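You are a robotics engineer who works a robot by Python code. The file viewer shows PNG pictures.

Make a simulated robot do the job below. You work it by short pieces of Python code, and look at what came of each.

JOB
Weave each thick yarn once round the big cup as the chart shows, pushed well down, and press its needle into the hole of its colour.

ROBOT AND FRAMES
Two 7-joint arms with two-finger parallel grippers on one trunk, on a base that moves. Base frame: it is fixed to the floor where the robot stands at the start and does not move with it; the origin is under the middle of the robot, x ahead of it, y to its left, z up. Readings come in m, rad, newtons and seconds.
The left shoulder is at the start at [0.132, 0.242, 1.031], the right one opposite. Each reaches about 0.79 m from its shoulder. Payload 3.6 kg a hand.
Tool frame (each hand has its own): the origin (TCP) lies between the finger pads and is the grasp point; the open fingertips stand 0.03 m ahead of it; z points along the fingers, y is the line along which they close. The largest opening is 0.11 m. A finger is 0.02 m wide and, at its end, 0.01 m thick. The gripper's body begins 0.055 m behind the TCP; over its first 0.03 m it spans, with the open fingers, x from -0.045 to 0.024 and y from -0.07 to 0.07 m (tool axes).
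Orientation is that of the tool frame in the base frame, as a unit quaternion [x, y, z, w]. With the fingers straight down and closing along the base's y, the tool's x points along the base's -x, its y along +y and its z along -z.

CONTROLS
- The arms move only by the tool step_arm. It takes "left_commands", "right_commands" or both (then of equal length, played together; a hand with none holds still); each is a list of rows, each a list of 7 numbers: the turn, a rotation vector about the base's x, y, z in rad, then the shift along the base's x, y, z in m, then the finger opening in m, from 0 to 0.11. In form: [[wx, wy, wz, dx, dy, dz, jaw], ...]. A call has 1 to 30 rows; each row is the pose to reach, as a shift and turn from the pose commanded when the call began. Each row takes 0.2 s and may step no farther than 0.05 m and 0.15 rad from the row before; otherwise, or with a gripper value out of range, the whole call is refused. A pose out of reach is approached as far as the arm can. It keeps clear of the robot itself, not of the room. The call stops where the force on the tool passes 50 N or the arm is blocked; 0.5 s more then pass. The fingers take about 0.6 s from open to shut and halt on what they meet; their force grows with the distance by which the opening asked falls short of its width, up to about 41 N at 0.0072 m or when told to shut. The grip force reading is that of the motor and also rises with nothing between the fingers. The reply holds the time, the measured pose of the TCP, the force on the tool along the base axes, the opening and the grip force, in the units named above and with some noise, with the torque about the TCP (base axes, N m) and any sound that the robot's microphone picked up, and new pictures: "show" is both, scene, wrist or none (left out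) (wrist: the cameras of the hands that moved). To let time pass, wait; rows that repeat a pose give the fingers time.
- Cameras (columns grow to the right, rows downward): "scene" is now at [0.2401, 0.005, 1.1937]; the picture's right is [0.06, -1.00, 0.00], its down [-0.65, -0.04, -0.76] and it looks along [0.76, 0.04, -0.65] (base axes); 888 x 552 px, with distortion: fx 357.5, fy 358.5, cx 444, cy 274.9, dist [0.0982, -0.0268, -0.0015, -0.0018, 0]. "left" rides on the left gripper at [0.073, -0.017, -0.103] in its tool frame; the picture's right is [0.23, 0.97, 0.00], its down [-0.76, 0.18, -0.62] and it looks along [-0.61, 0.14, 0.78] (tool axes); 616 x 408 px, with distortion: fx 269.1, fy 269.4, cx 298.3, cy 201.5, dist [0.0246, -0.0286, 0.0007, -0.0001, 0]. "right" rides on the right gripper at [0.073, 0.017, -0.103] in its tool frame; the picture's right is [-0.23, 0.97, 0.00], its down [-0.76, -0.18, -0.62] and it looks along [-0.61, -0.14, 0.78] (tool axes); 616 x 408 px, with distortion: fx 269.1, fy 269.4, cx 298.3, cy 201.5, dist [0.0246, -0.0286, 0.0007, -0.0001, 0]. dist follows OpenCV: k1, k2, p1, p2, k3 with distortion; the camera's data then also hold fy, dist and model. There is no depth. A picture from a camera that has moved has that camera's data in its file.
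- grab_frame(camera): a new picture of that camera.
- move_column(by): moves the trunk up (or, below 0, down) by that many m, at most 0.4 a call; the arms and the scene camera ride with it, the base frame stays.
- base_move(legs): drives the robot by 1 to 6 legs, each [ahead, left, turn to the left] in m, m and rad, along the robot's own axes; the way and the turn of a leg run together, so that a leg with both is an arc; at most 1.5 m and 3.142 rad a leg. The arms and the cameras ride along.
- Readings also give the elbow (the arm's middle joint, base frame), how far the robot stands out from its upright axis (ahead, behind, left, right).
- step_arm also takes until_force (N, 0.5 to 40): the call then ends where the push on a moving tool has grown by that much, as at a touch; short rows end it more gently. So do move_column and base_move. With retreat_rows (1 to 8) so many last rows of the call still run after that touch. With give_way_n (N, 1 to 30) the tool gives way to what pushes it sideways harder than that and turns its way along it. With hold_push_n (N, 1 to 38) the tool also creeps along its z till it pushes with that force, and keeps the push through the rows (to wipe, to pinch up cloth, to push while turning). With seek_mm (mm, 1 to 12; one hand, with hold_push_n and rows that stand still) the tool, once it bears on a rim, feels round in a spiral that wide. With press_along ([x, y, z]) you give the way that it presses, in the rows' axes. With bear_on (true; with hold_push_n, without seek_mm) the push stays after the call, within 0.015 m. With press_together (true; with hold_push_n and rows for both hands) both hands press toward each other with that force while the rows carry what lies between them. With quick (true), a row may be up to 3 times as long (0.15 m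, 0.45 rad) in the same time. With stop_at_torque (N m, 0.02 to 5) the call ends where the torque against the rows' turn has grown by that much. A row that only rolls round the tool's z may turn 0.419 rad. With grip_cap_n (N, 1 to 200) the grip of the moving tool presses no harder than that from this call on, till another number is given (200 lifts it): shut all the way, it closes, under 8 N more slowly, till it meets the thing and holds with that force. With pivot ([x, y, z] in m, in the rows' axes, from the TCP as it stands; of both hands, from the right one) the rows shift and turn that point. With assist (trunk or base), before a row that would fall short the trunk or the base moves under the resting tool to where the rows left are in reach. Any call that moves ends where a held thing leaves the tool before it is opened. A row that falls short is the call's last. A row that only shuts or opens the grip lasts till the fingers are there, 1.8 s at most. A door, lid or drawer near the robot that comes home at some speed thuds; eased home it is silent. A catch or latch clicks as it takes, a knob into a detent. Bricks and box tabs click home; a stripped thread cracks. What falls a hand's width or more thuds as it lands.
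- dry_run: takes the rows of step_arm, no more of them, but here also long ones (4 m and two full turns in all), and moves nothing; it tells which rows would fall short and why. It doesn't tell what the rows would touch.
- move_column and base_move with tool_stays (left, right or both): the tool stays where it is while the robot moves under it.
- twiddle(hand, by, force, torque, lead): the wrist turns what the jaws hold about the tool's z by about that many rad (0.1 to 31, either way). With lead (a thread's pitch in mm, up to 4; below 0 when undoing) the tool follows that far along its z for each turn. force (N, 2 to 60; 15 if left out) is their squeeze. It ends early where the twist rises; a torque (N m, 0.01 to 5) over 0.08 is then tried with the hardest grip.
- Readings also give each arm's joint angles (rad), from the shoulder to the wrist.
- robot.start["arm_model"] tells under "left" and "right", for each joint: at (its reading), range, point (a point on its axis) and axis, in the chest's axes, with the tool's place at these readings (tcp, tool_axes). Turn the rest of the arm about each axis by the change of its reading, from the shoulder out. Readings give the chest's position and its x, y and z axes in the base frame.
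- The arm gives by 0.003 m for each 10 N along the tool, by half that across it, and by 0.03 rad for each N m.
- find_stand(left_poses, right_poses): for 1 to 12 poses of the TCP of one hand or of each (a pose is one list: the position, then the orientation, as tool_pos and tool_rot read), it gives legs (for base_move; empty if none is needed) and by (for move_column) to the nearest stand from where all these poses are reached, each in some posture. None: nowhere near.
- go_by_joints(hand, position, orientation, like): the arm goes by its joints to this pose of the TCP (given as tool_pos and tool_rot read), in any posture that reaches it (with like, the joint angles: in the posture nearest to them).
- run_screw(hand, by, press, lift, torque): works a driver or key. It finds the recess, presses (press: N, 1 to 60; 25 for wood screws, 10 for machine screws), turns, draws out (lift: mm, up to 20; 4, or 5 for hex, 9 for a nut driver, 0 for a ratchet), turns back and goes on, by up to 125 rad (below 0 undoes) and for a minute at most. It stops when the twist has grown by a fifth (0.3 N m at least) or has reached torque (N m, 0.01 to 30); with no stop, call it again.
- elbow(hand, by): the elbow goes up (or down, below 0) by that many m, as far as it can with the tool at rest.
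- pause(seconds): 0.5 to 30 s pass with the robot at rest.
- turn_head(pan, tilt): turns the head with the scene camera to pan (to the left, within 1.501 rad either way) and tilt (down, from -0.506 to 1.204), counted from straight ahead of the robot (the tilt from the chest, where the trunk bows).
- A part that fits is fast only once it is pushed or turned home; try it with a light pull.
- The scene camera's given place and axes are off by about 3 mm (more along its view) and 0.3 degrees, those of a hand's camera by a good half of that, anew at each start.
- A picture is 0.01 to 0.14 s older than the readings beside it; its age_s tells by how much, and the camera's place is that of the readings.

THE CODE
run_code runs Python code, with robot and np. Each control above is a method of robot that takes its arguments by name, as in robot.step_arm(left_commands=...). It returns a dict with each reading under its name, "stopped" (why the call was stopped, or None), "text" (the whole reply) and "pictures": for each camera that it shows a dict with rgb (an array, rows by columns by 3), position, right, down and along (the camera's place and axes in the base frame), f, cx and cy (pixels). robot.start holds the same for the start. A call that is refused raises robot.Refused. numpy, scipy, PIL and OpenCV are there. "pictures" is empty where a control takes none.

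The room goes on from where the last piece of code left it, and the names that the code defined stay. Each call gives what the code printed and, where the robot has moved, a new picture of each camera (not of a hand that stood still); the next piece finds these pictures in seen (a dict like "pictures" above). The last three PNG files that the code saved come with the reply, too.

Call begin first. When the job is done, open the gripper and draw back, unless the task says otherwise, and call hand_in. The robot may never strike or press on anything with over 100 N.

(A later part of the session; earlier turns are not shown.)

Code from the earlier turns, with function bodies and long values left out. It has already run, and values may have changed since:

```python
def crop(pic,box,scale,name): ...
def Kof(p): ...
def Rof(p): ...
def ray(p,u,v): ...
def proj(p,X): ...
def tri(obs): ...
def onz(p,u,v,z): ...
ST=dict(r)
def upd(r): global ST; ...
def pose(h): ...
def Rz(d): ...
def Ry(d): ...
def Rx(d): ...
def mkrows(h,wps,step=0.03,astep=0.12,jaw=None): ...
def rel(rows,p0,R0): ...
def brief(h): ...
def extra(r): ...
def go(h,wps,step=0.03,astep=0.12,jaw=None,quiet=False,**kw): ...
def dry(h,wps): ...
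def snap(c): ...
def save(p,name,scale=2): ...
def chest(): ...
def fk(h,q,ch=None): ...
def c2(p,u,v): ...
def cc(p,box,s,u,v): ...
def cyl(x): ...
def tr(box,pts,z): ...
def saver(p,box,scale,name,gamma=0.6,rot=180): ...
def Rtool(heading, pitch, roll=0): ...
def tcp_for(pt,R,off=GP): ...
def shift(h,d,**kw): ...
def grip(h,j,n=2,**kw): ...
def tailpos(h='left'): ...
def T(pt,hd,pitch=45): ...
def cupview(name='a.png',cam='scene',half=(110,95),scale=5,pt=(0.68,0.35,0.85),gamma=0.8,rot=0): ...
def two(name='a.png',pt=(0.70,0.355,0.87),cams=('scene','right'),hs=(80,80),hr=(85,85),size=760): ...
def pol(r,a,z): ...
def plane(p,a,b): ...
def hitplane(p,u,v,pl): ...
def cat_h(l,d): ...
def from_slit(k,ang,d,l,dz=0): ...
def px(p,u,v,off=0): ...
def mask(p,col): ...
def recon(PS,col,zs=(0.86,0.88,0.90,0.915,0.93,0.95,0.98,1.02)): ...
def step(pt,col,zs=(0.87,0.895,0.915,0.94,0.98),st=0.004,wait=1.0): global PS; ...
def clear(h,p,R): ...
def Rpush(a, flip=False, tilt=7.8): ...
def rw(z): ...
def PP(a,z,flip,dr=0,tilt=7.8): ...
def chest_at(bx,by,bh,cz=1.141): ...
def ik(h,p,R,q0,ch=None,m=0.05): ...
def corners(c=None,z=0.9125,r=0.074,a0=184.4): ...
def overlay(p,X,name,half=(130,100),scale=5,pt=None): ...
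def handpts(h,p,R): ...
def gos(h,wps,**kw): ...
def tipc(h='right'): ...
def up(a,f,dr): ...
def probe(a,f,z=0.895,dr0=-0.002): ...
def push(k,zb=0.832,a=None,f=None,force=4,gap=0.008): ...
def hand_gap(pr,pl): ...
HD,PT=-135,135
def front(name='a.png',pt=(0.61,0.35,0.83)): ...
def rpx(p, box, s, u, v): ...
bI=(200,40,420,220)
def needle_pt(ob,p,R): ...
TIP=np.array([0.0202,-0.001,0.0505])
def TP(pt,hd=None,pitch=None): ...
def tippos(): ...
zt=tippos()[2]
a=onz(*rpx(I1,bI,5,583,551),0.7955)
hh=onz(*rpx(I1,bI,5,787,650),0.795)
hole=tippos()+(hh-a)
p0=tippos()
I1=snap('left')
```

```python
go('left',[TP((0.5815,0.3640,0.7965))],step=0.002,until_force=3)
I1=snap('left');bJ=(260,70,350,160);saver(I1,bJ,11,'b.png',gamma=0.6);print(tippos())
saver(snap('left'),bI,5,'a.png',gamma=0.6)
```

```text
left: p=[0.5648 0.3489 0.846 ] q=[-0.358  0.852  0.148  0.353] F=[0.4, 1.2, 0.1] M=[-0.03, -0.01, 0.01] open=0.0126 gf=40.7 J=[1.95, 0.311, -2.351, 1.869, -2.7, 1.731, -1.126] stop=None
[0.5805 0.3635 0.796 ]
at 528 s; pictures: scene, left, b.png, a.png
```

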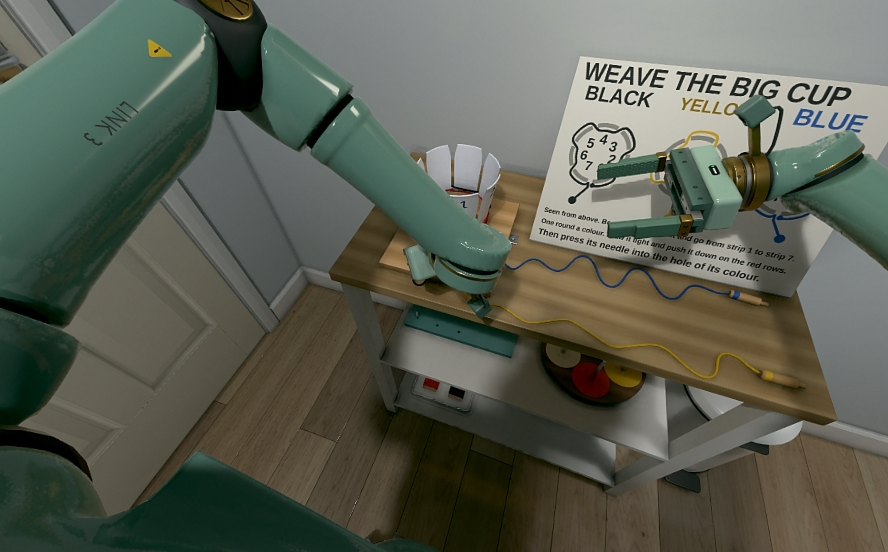

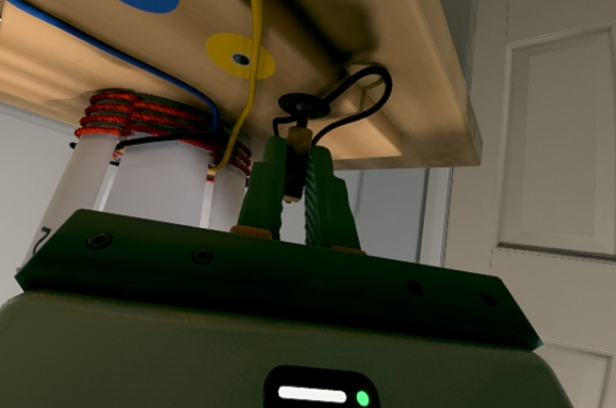

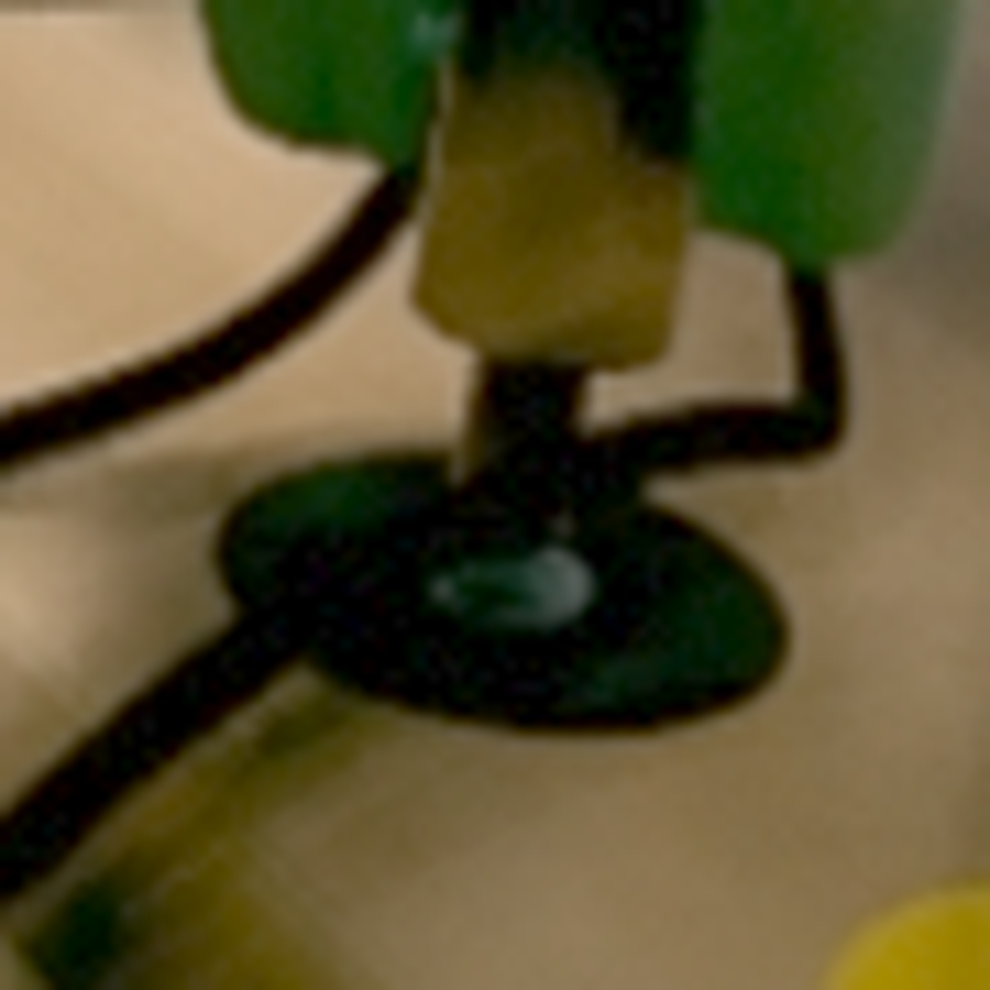

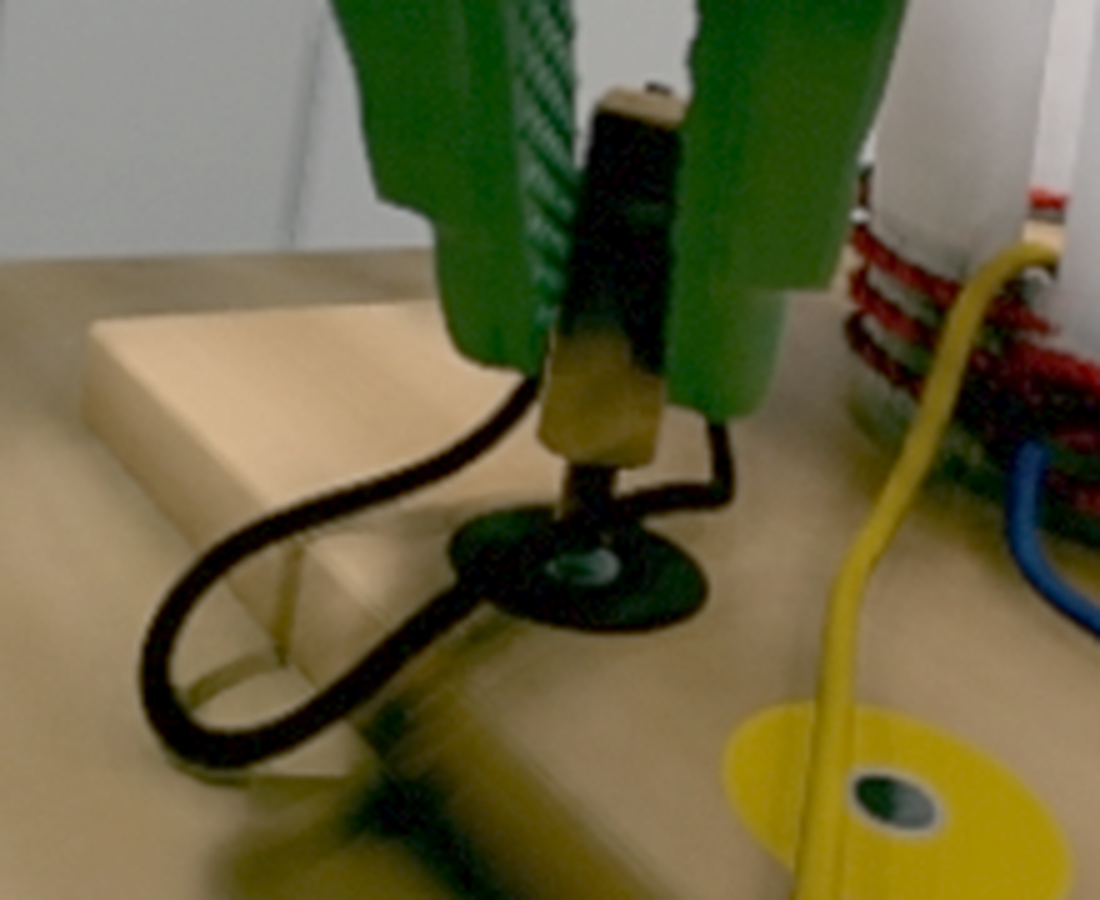

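```python
go('left',[TP((0.580,0.375,0.800)),TP((0.578,0.385,0.818)),TP((0.5805,0.364,0.818))],step=0.003)
saver(snap('left'),bI,5,'a.png',gamma=0.6)
PS=front('b.png')
```

```text
left: p=[0.5651 0.3503 0.8691] q=[-0.352  0.854  0.147  0.355] F=[1.0, 0.0, -1.0] M=[0.01, -0.04, 0.02] open=0.0126 gf=41.0 J=[2.009, 0.328, -2.344, 1.913, -2.67, 1.737, -1.15] stop=None
at 532 s; pictures: scene, left, a.png, b.png
```

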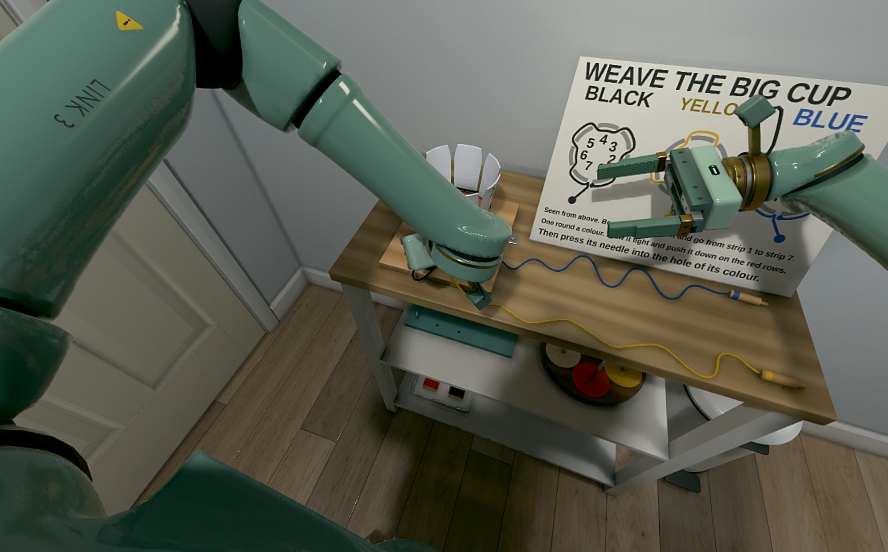

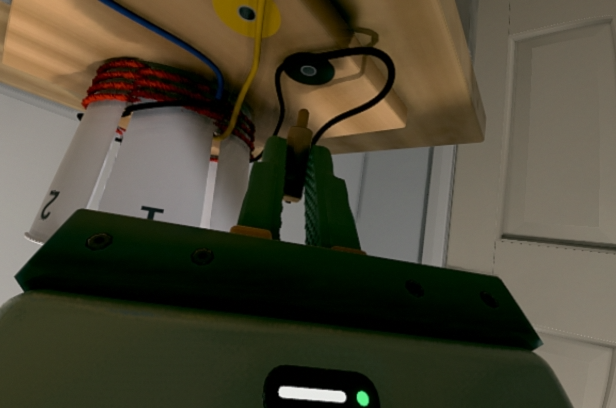

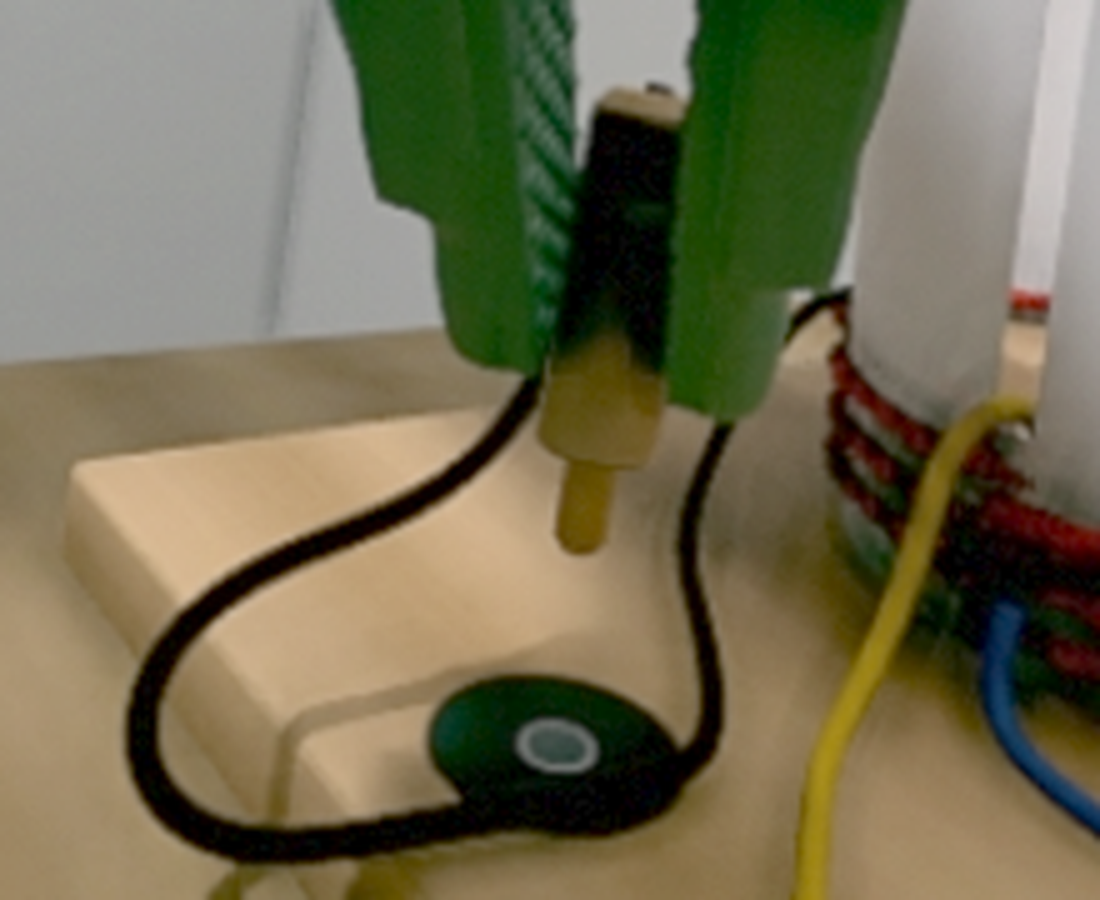

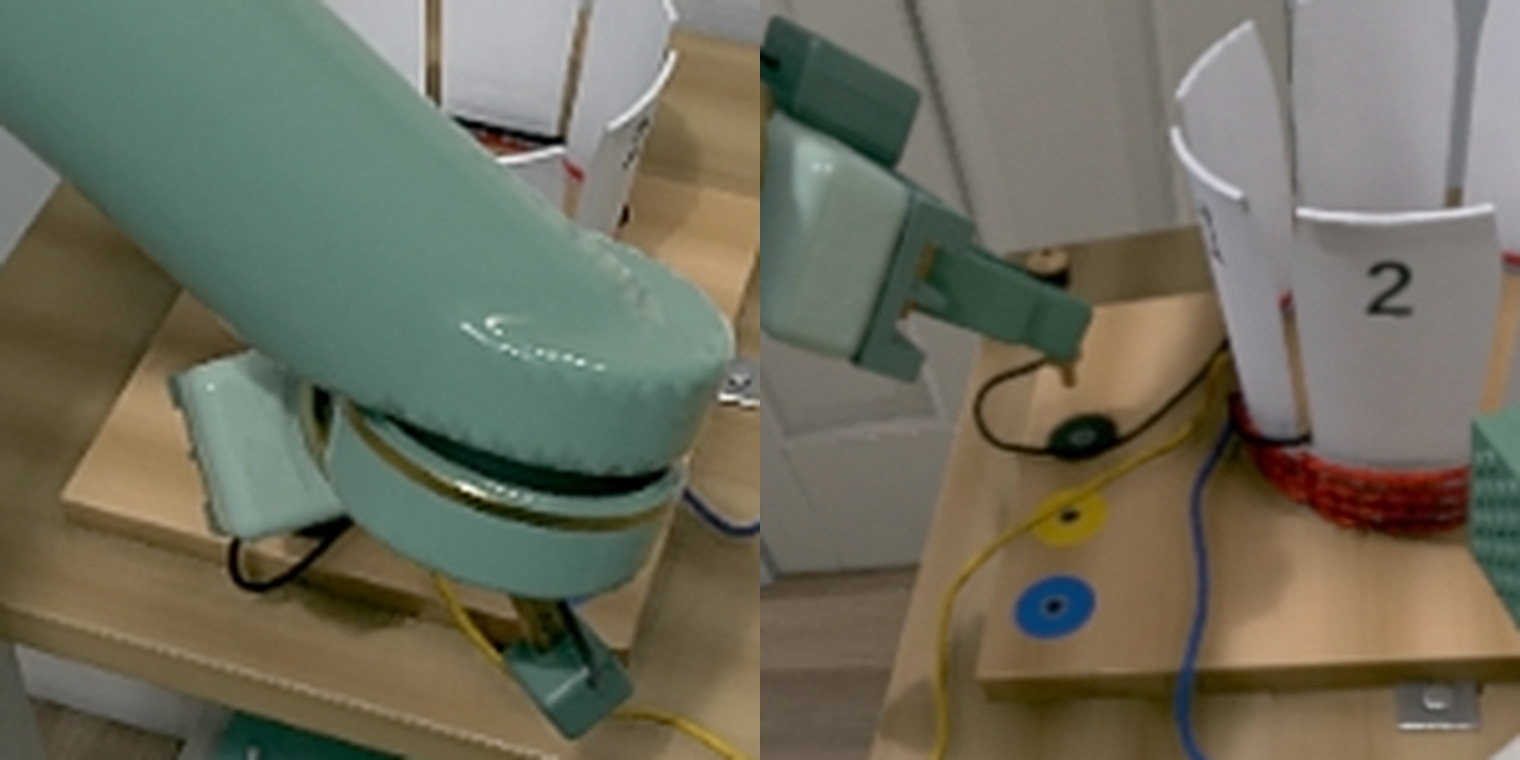

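```python
print(onz(*rpx(seen['left'],bI,5,557,745),0.795))
go('left',[TP((0.5810,0.3630,0.7975))],step=0.003,until_force=3)
I1=snap('left');saver(I1,bJ,11,'b.png',gamma=0.5);print(tippos())
PS=front('a.png')
```

```text
[0.5805 0.3607 0.795 ]
left: p=[0.5648 0.348  0.8449] q=[-0.353  0.853  0.147  0.355] F=[0.6, 0.1, 0.0] M=[0.03, 0.02, -0.04] open=0.0126 gf=41.0 J=[1.953, 0.304, -2.358, 1.874, -2.697, 1.721, -1.119] stop=None
[0.5808 0.3626 0.795 ]
at 534 s; pictures: scene, left, b.png, a.png
```

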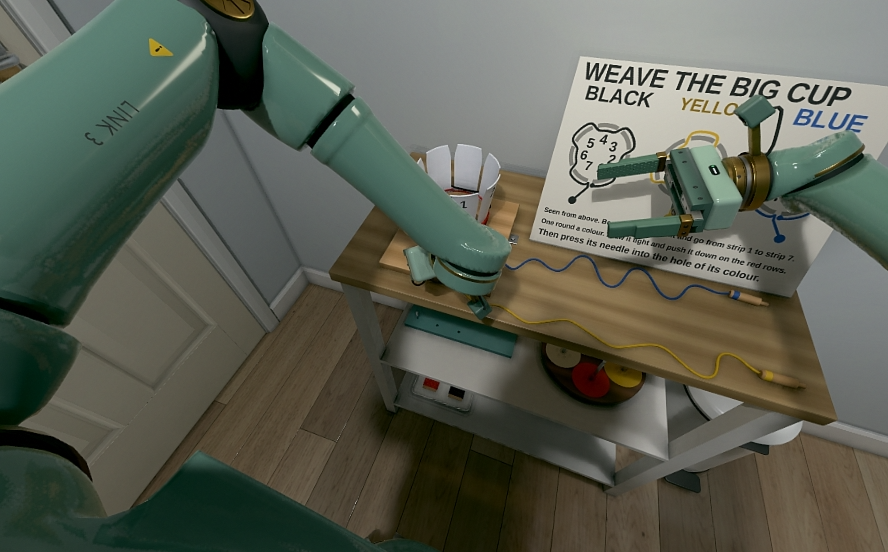

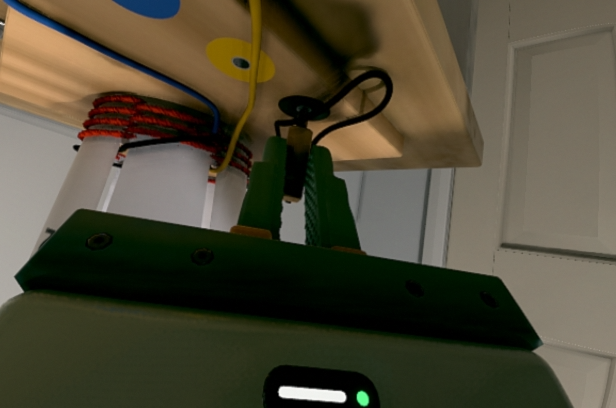

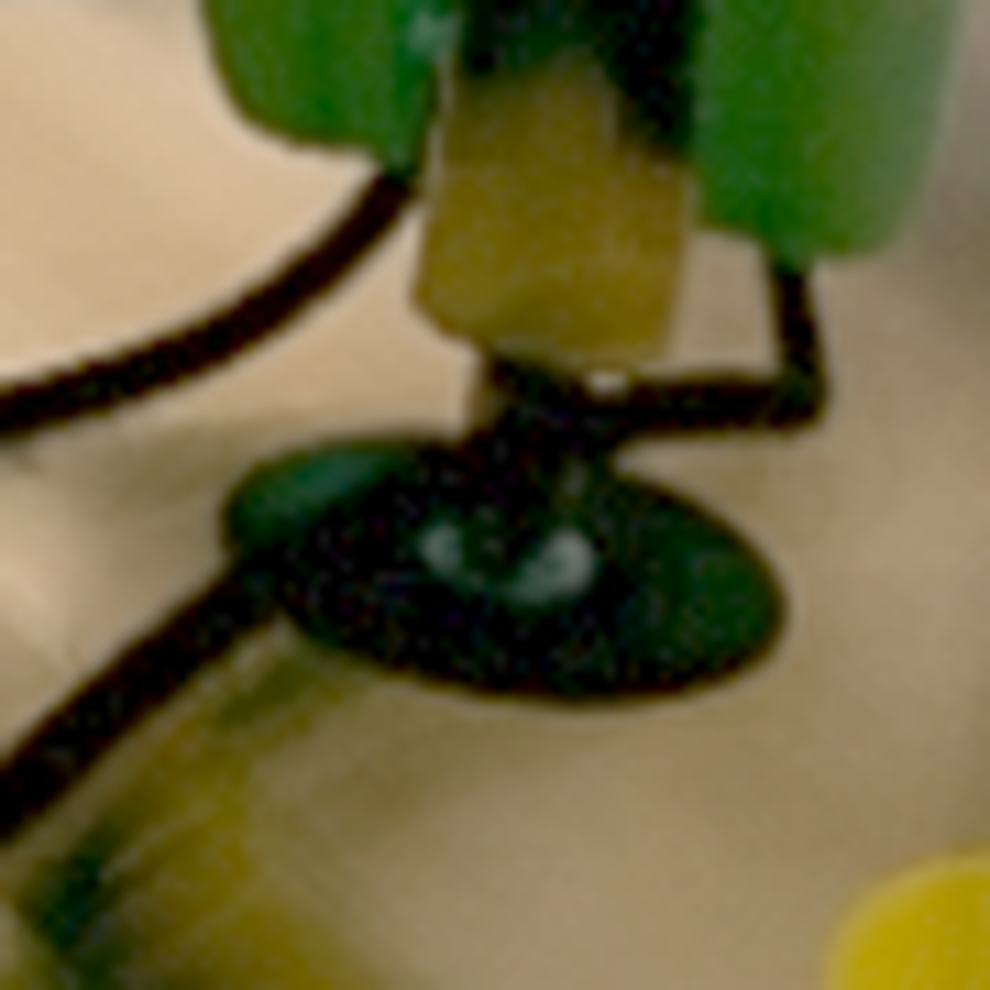

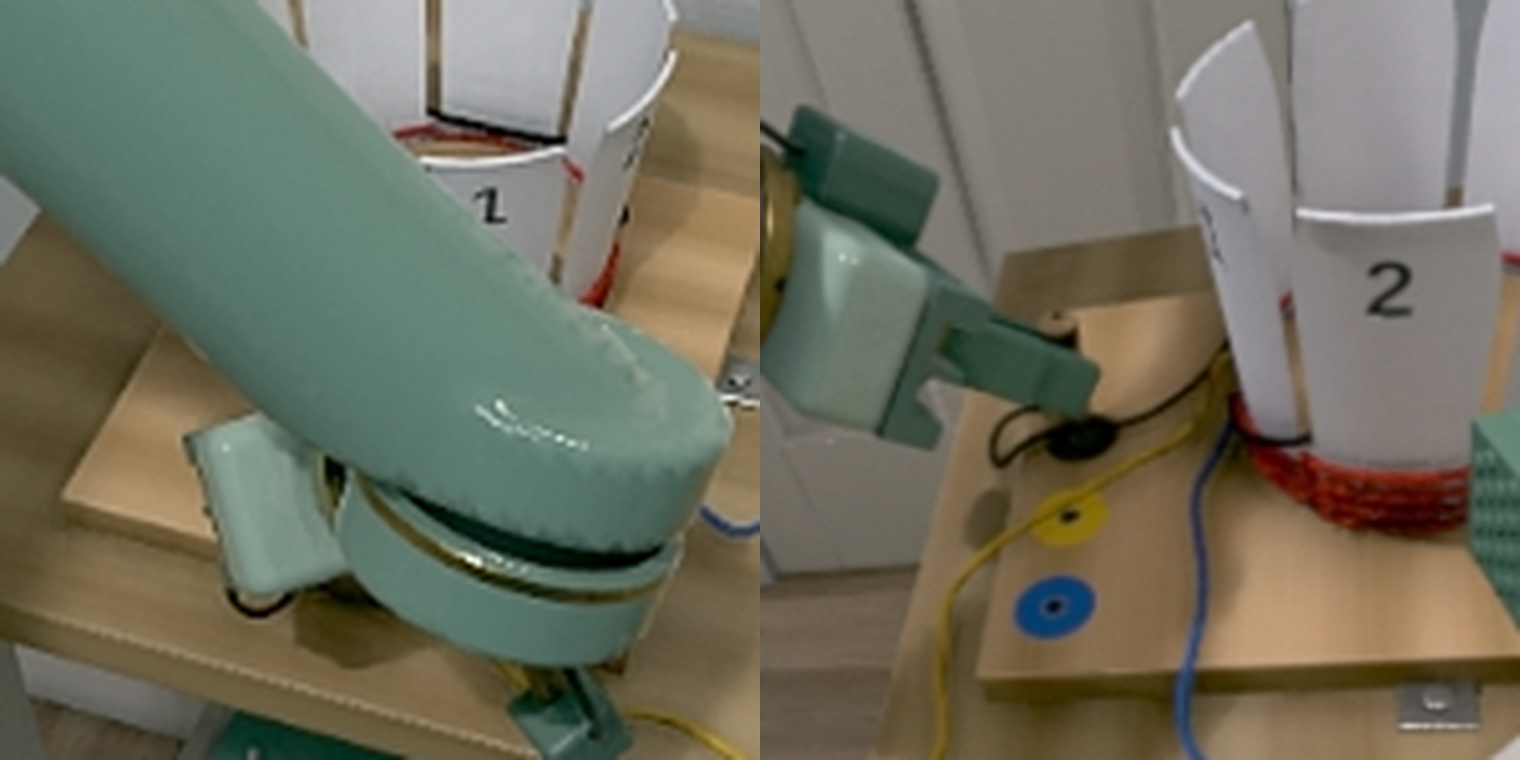

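```python
gos('left',[TP((0.5810,0.3630,0.800),-135),TP((0.5810,0.3630,0.800),-100)],step=0.003,astep=0.04,margin=0.005)
I1=snap('left');saver(I1,bI,5,'b.png',gamma=0.5);print(tippos())
PS=front('a.png')
```

```text
left: p=[0.5776 0.3415 0.8512] q=[-0.593  0.71   0.246  0.29 ] F=[0.3, 1.0, -0.1] M=[0.0, 0.0, -0.02] open=0.0126 gf=41.3 J=[1.859, 0.168, -2.246, 1.442, -2.403, 1.988, -1.117] stop=None
[0.582  0.3622 0.8011]
at 538 s; pictures: scene, left, b.png, a.png
```

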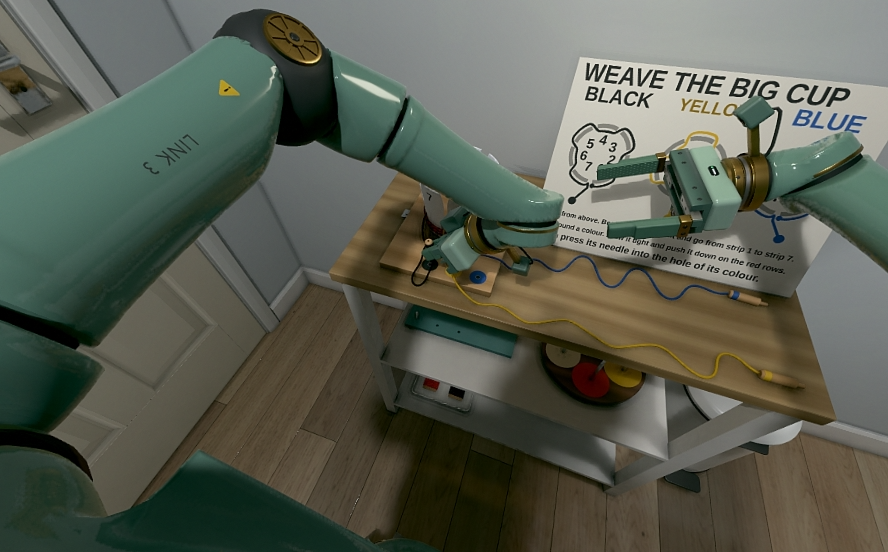

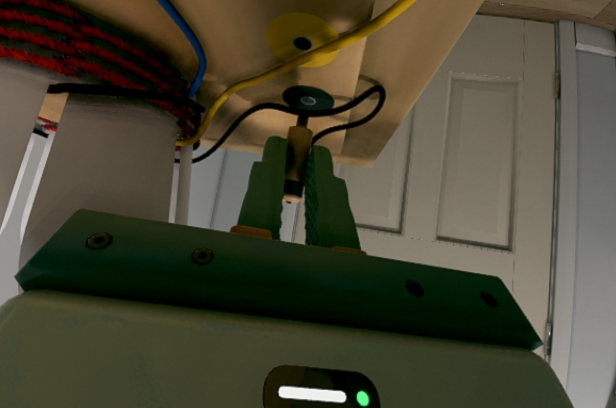

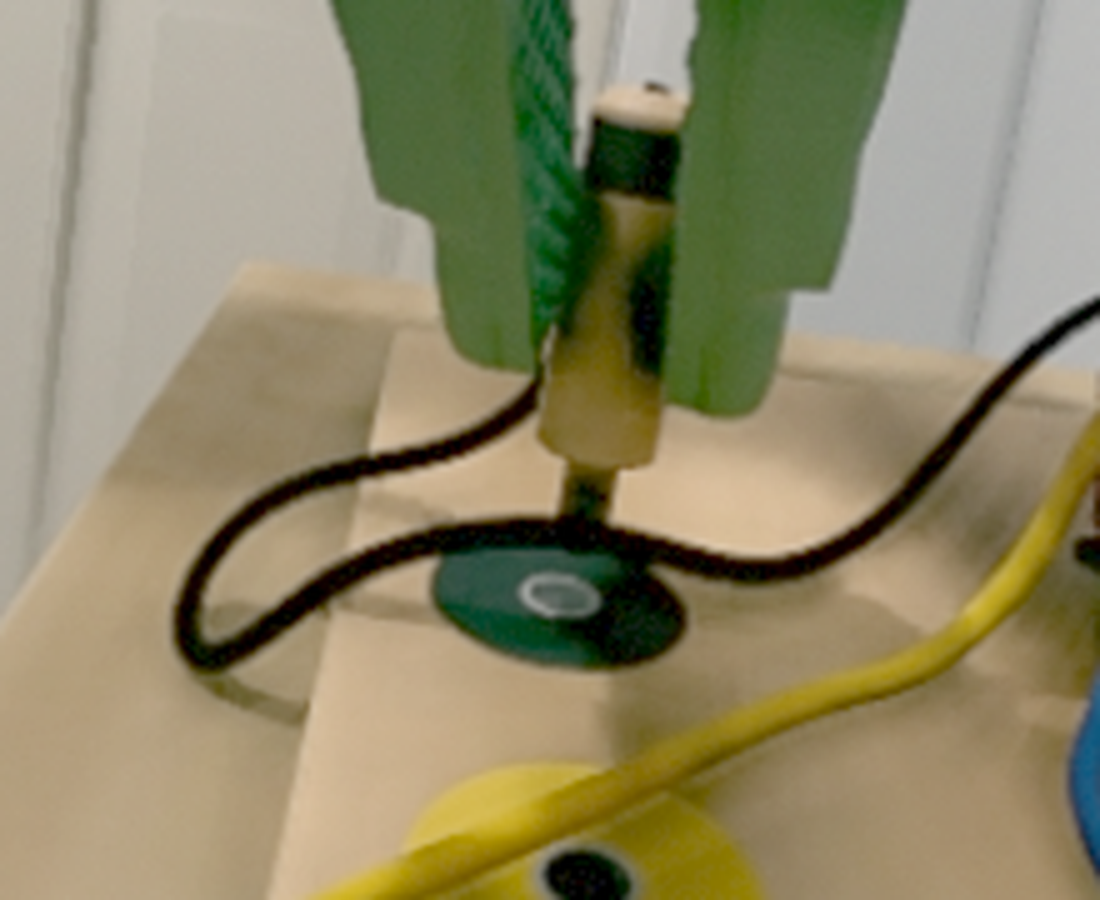

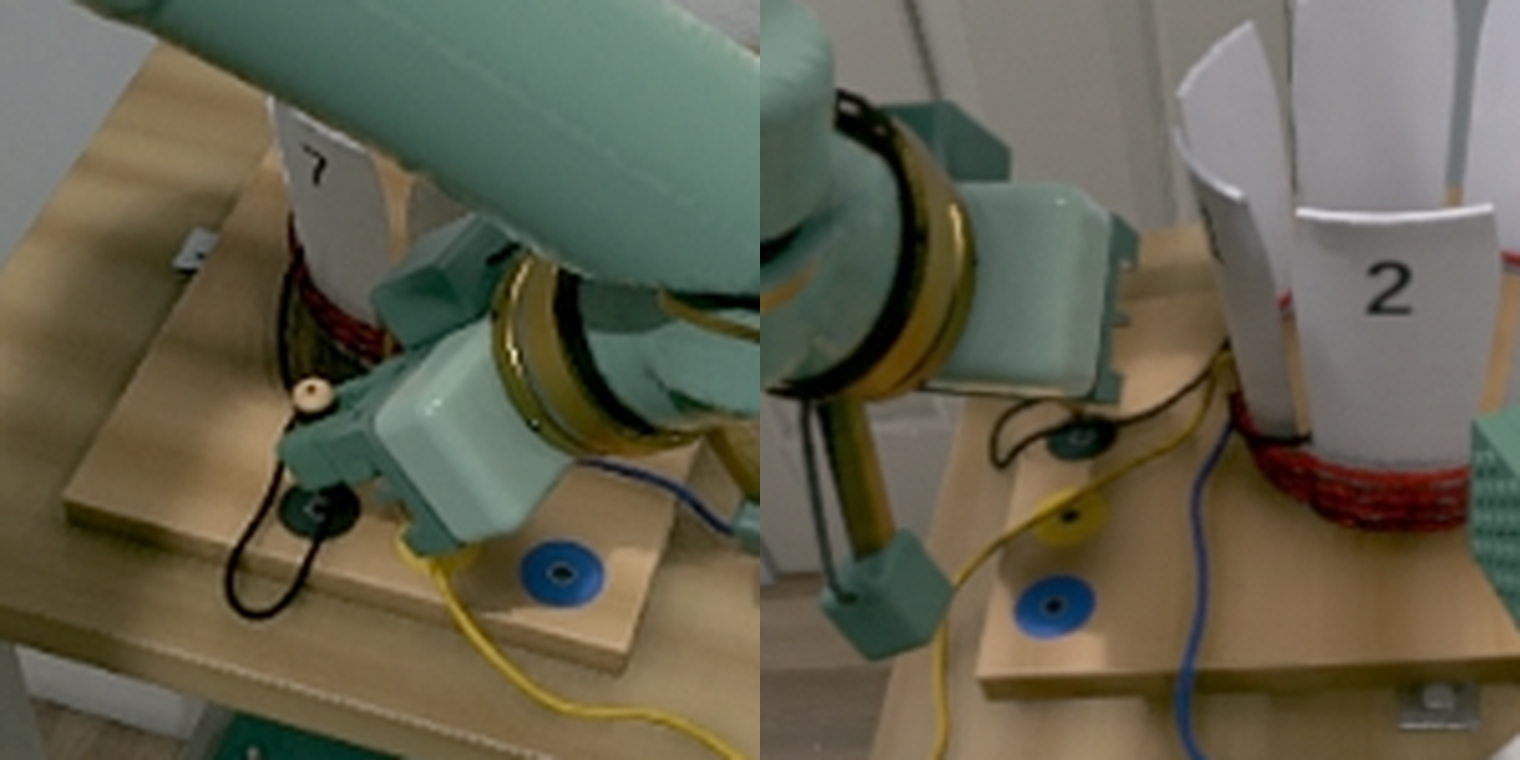

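```python
HD=-125
gos('left',[TP((0.575,0.363,0.825),-110),TP((0.52,0.33,0.825),HD),TP((0.485,0.28,0.815),HD)],step=0.005,astep=0.04,margin=0.005)
PS=front('a.png')
gos('left',[TP((0.52,0.32,0.85),HD),TP((0.565,0.355,0.85),HD),TP((0.581,0.363,0.835),HD)],step=0.005,astep=0.04,margin=0.005)
PS=front('c.png')
I1=snap('left');saver(I1,(200,0,420,180),5,'b.png',gamma=0.5);print(tippos())
```

```text
left: p=[0.4703 0.2631 0.8656] q=[-0.428  0.819  0.174  0.339] F=[0.6, 0.3, -0.3] M=[0.01, 0.02, 0.01] open=0.0126 gf=41.2 J=[1.948, 0.044, -2.222, 1.965, -2.545, 2.049, -0.92] stop=None
left: p=[0.5692 0.3457 0.8838] q=[-0.427  0.819  0.179  0.338] F=[-0.3, 0.1, -0.4] M=[-0.01, -0.04, 0.0] open=0.0126 gf=41.7 J=[2.028, 0.284, -2.293, 1.82, -2.546, 1.836, -1.166] stop=None
[0.5821 0.3628 0.8338]
at 552 s; pictures: scene, left, a.png, c.png, b.png
```

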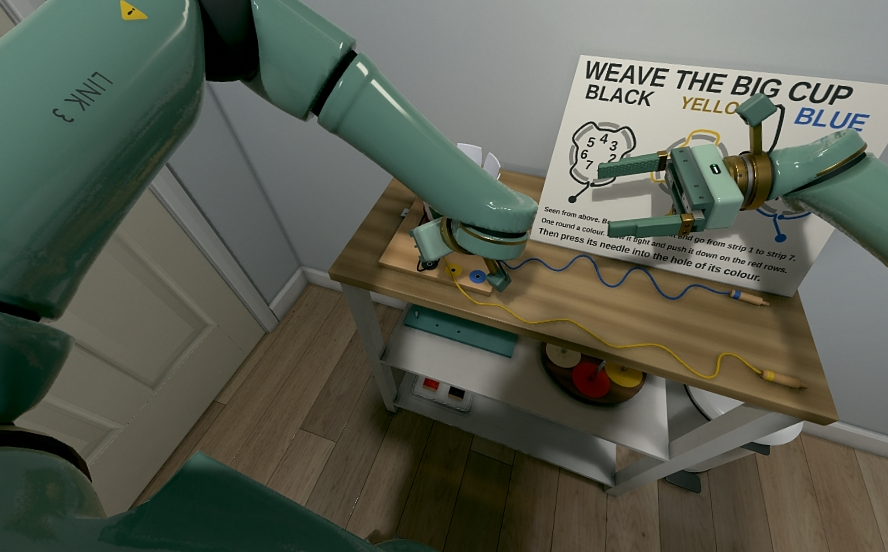

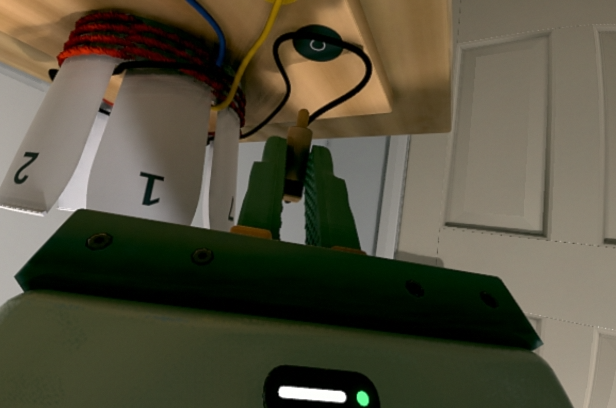

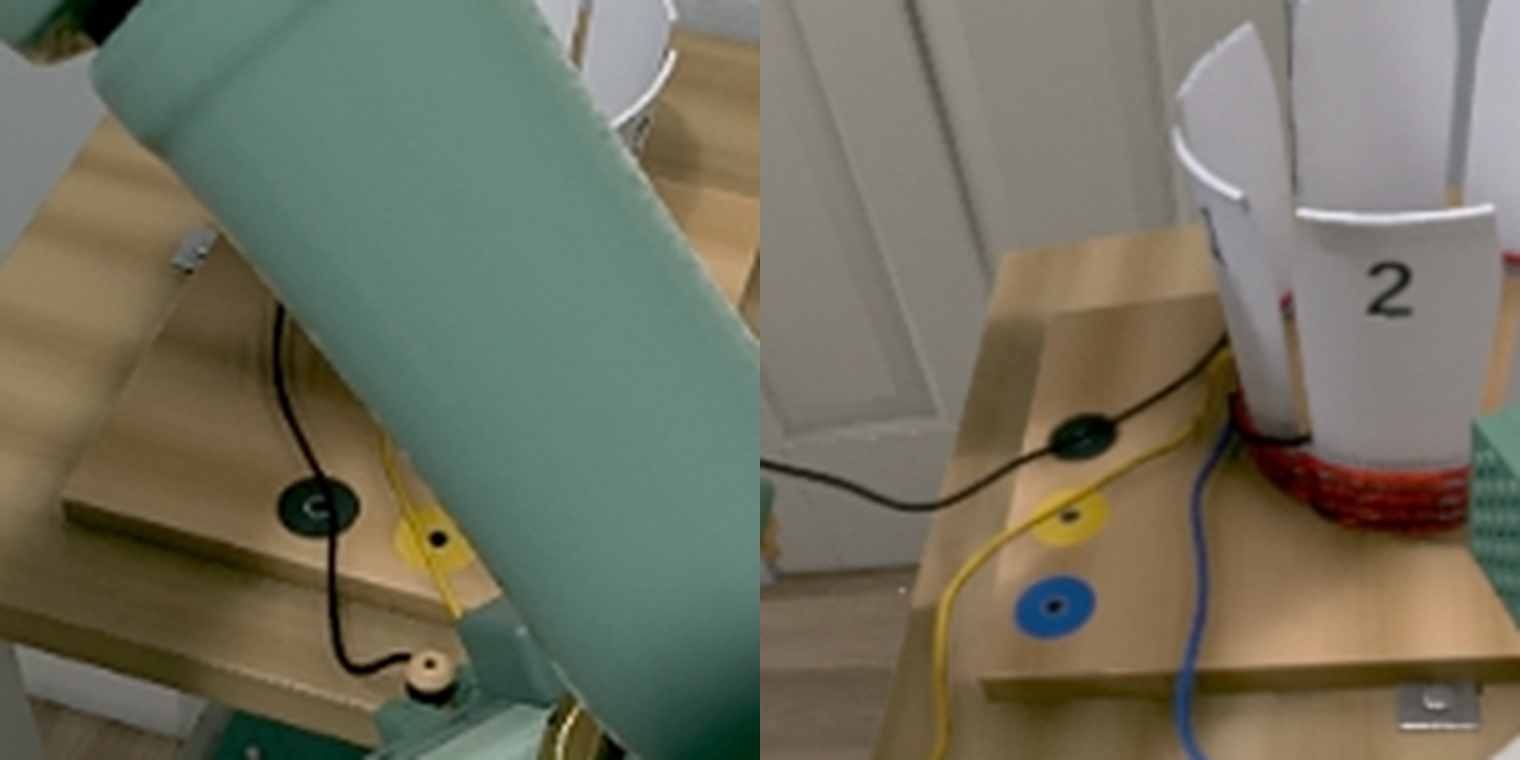

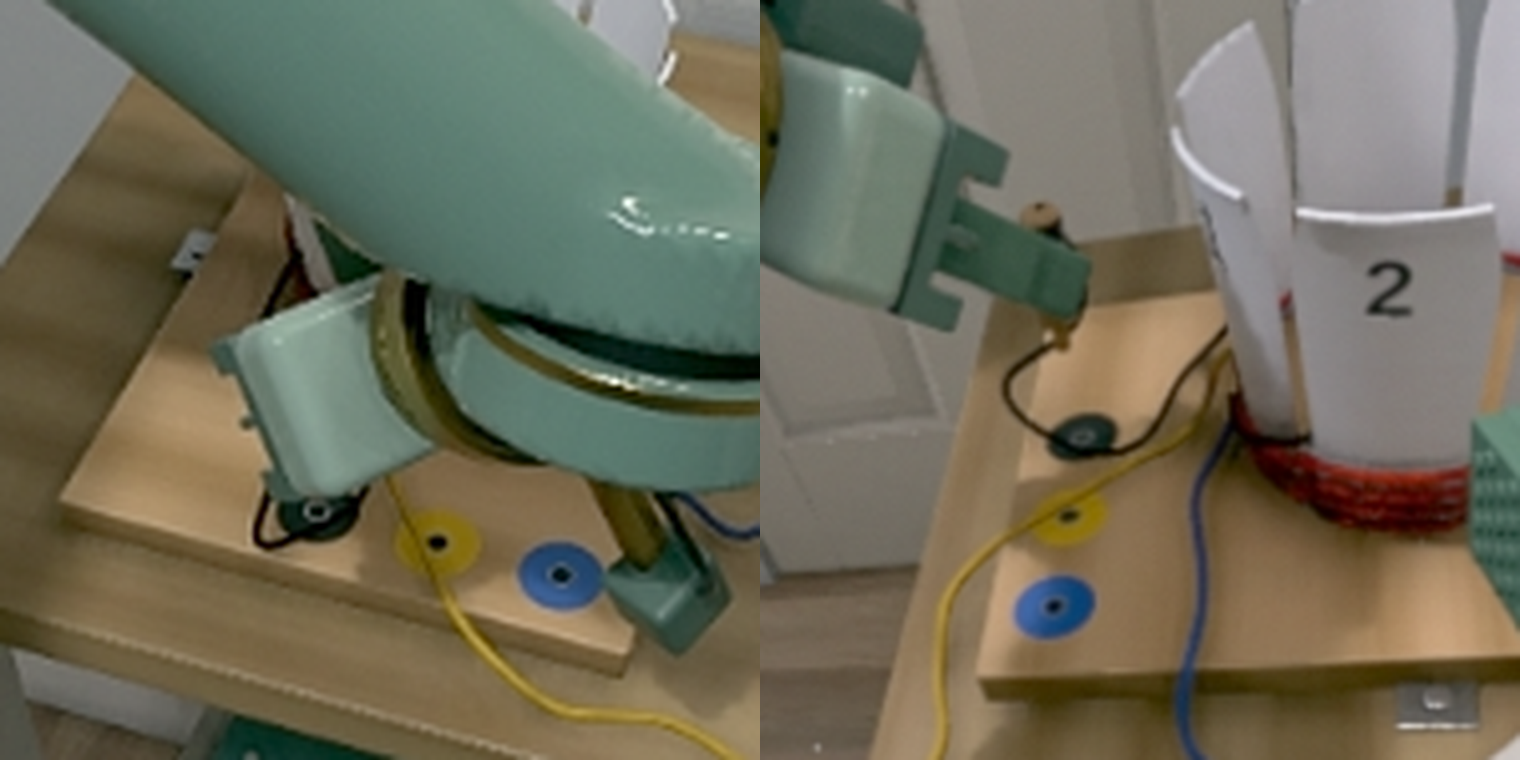

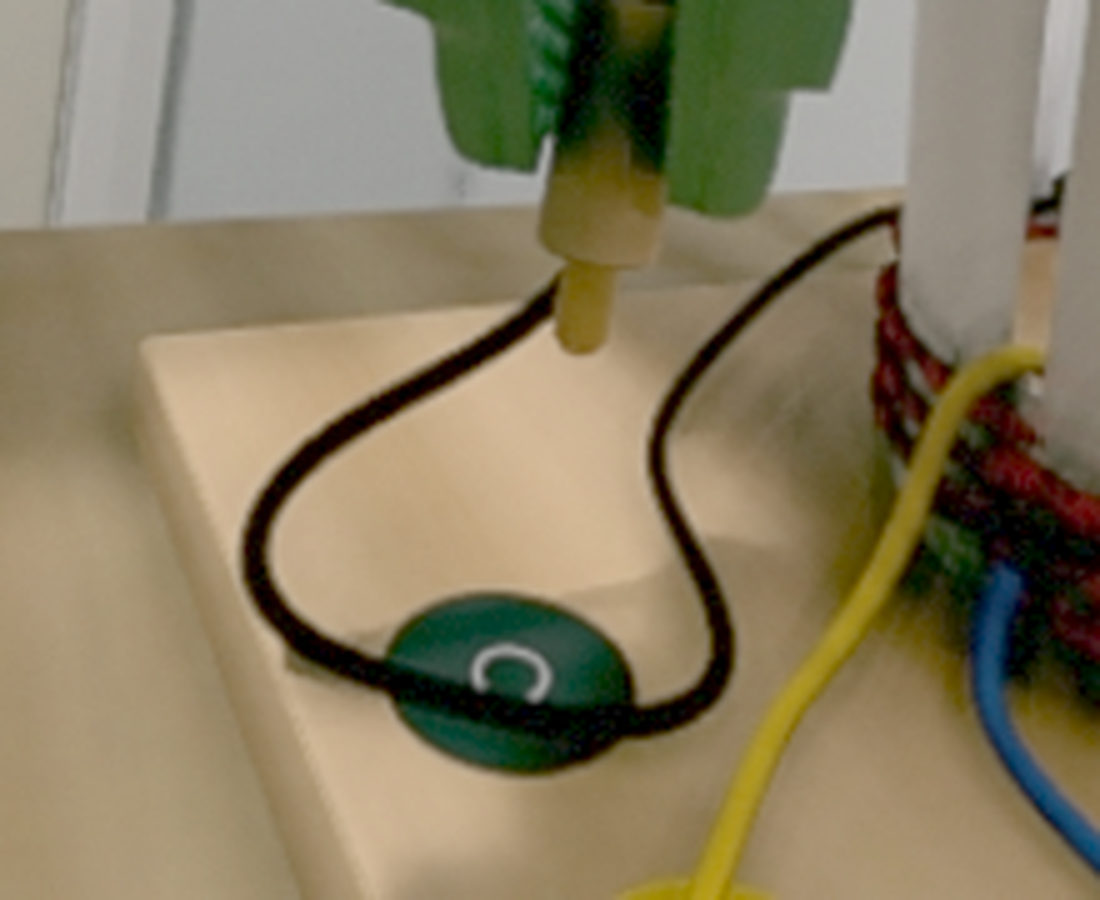

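```python
gos('left',[TP((0.578,0.355,0.815),HD),TP((0.581,0.363,0.803),HD)],step=0.003,astep=0.04,margin=0.003)
PS=front('a.png')
I1=snap('left');saver(I1,bI,5,'b.png',gamma=0.5);print(tippos())
```

```text
left: p=[0.5675 0.3465 0.8538] q=[-0.428  0.818  0.174  0.342] F=[0.4, 0.6, -0.4] M=[0.02, -0.02, 0.03] open=0.0126 gf=40.7 J=[1.955, 0.267, -2.318, 1.789, -2.594, 1.806, -1.103] stop=None
[0.581  0.3634 0.8039]
at 555 s; pictures: scene, left, a.png, b.png
```

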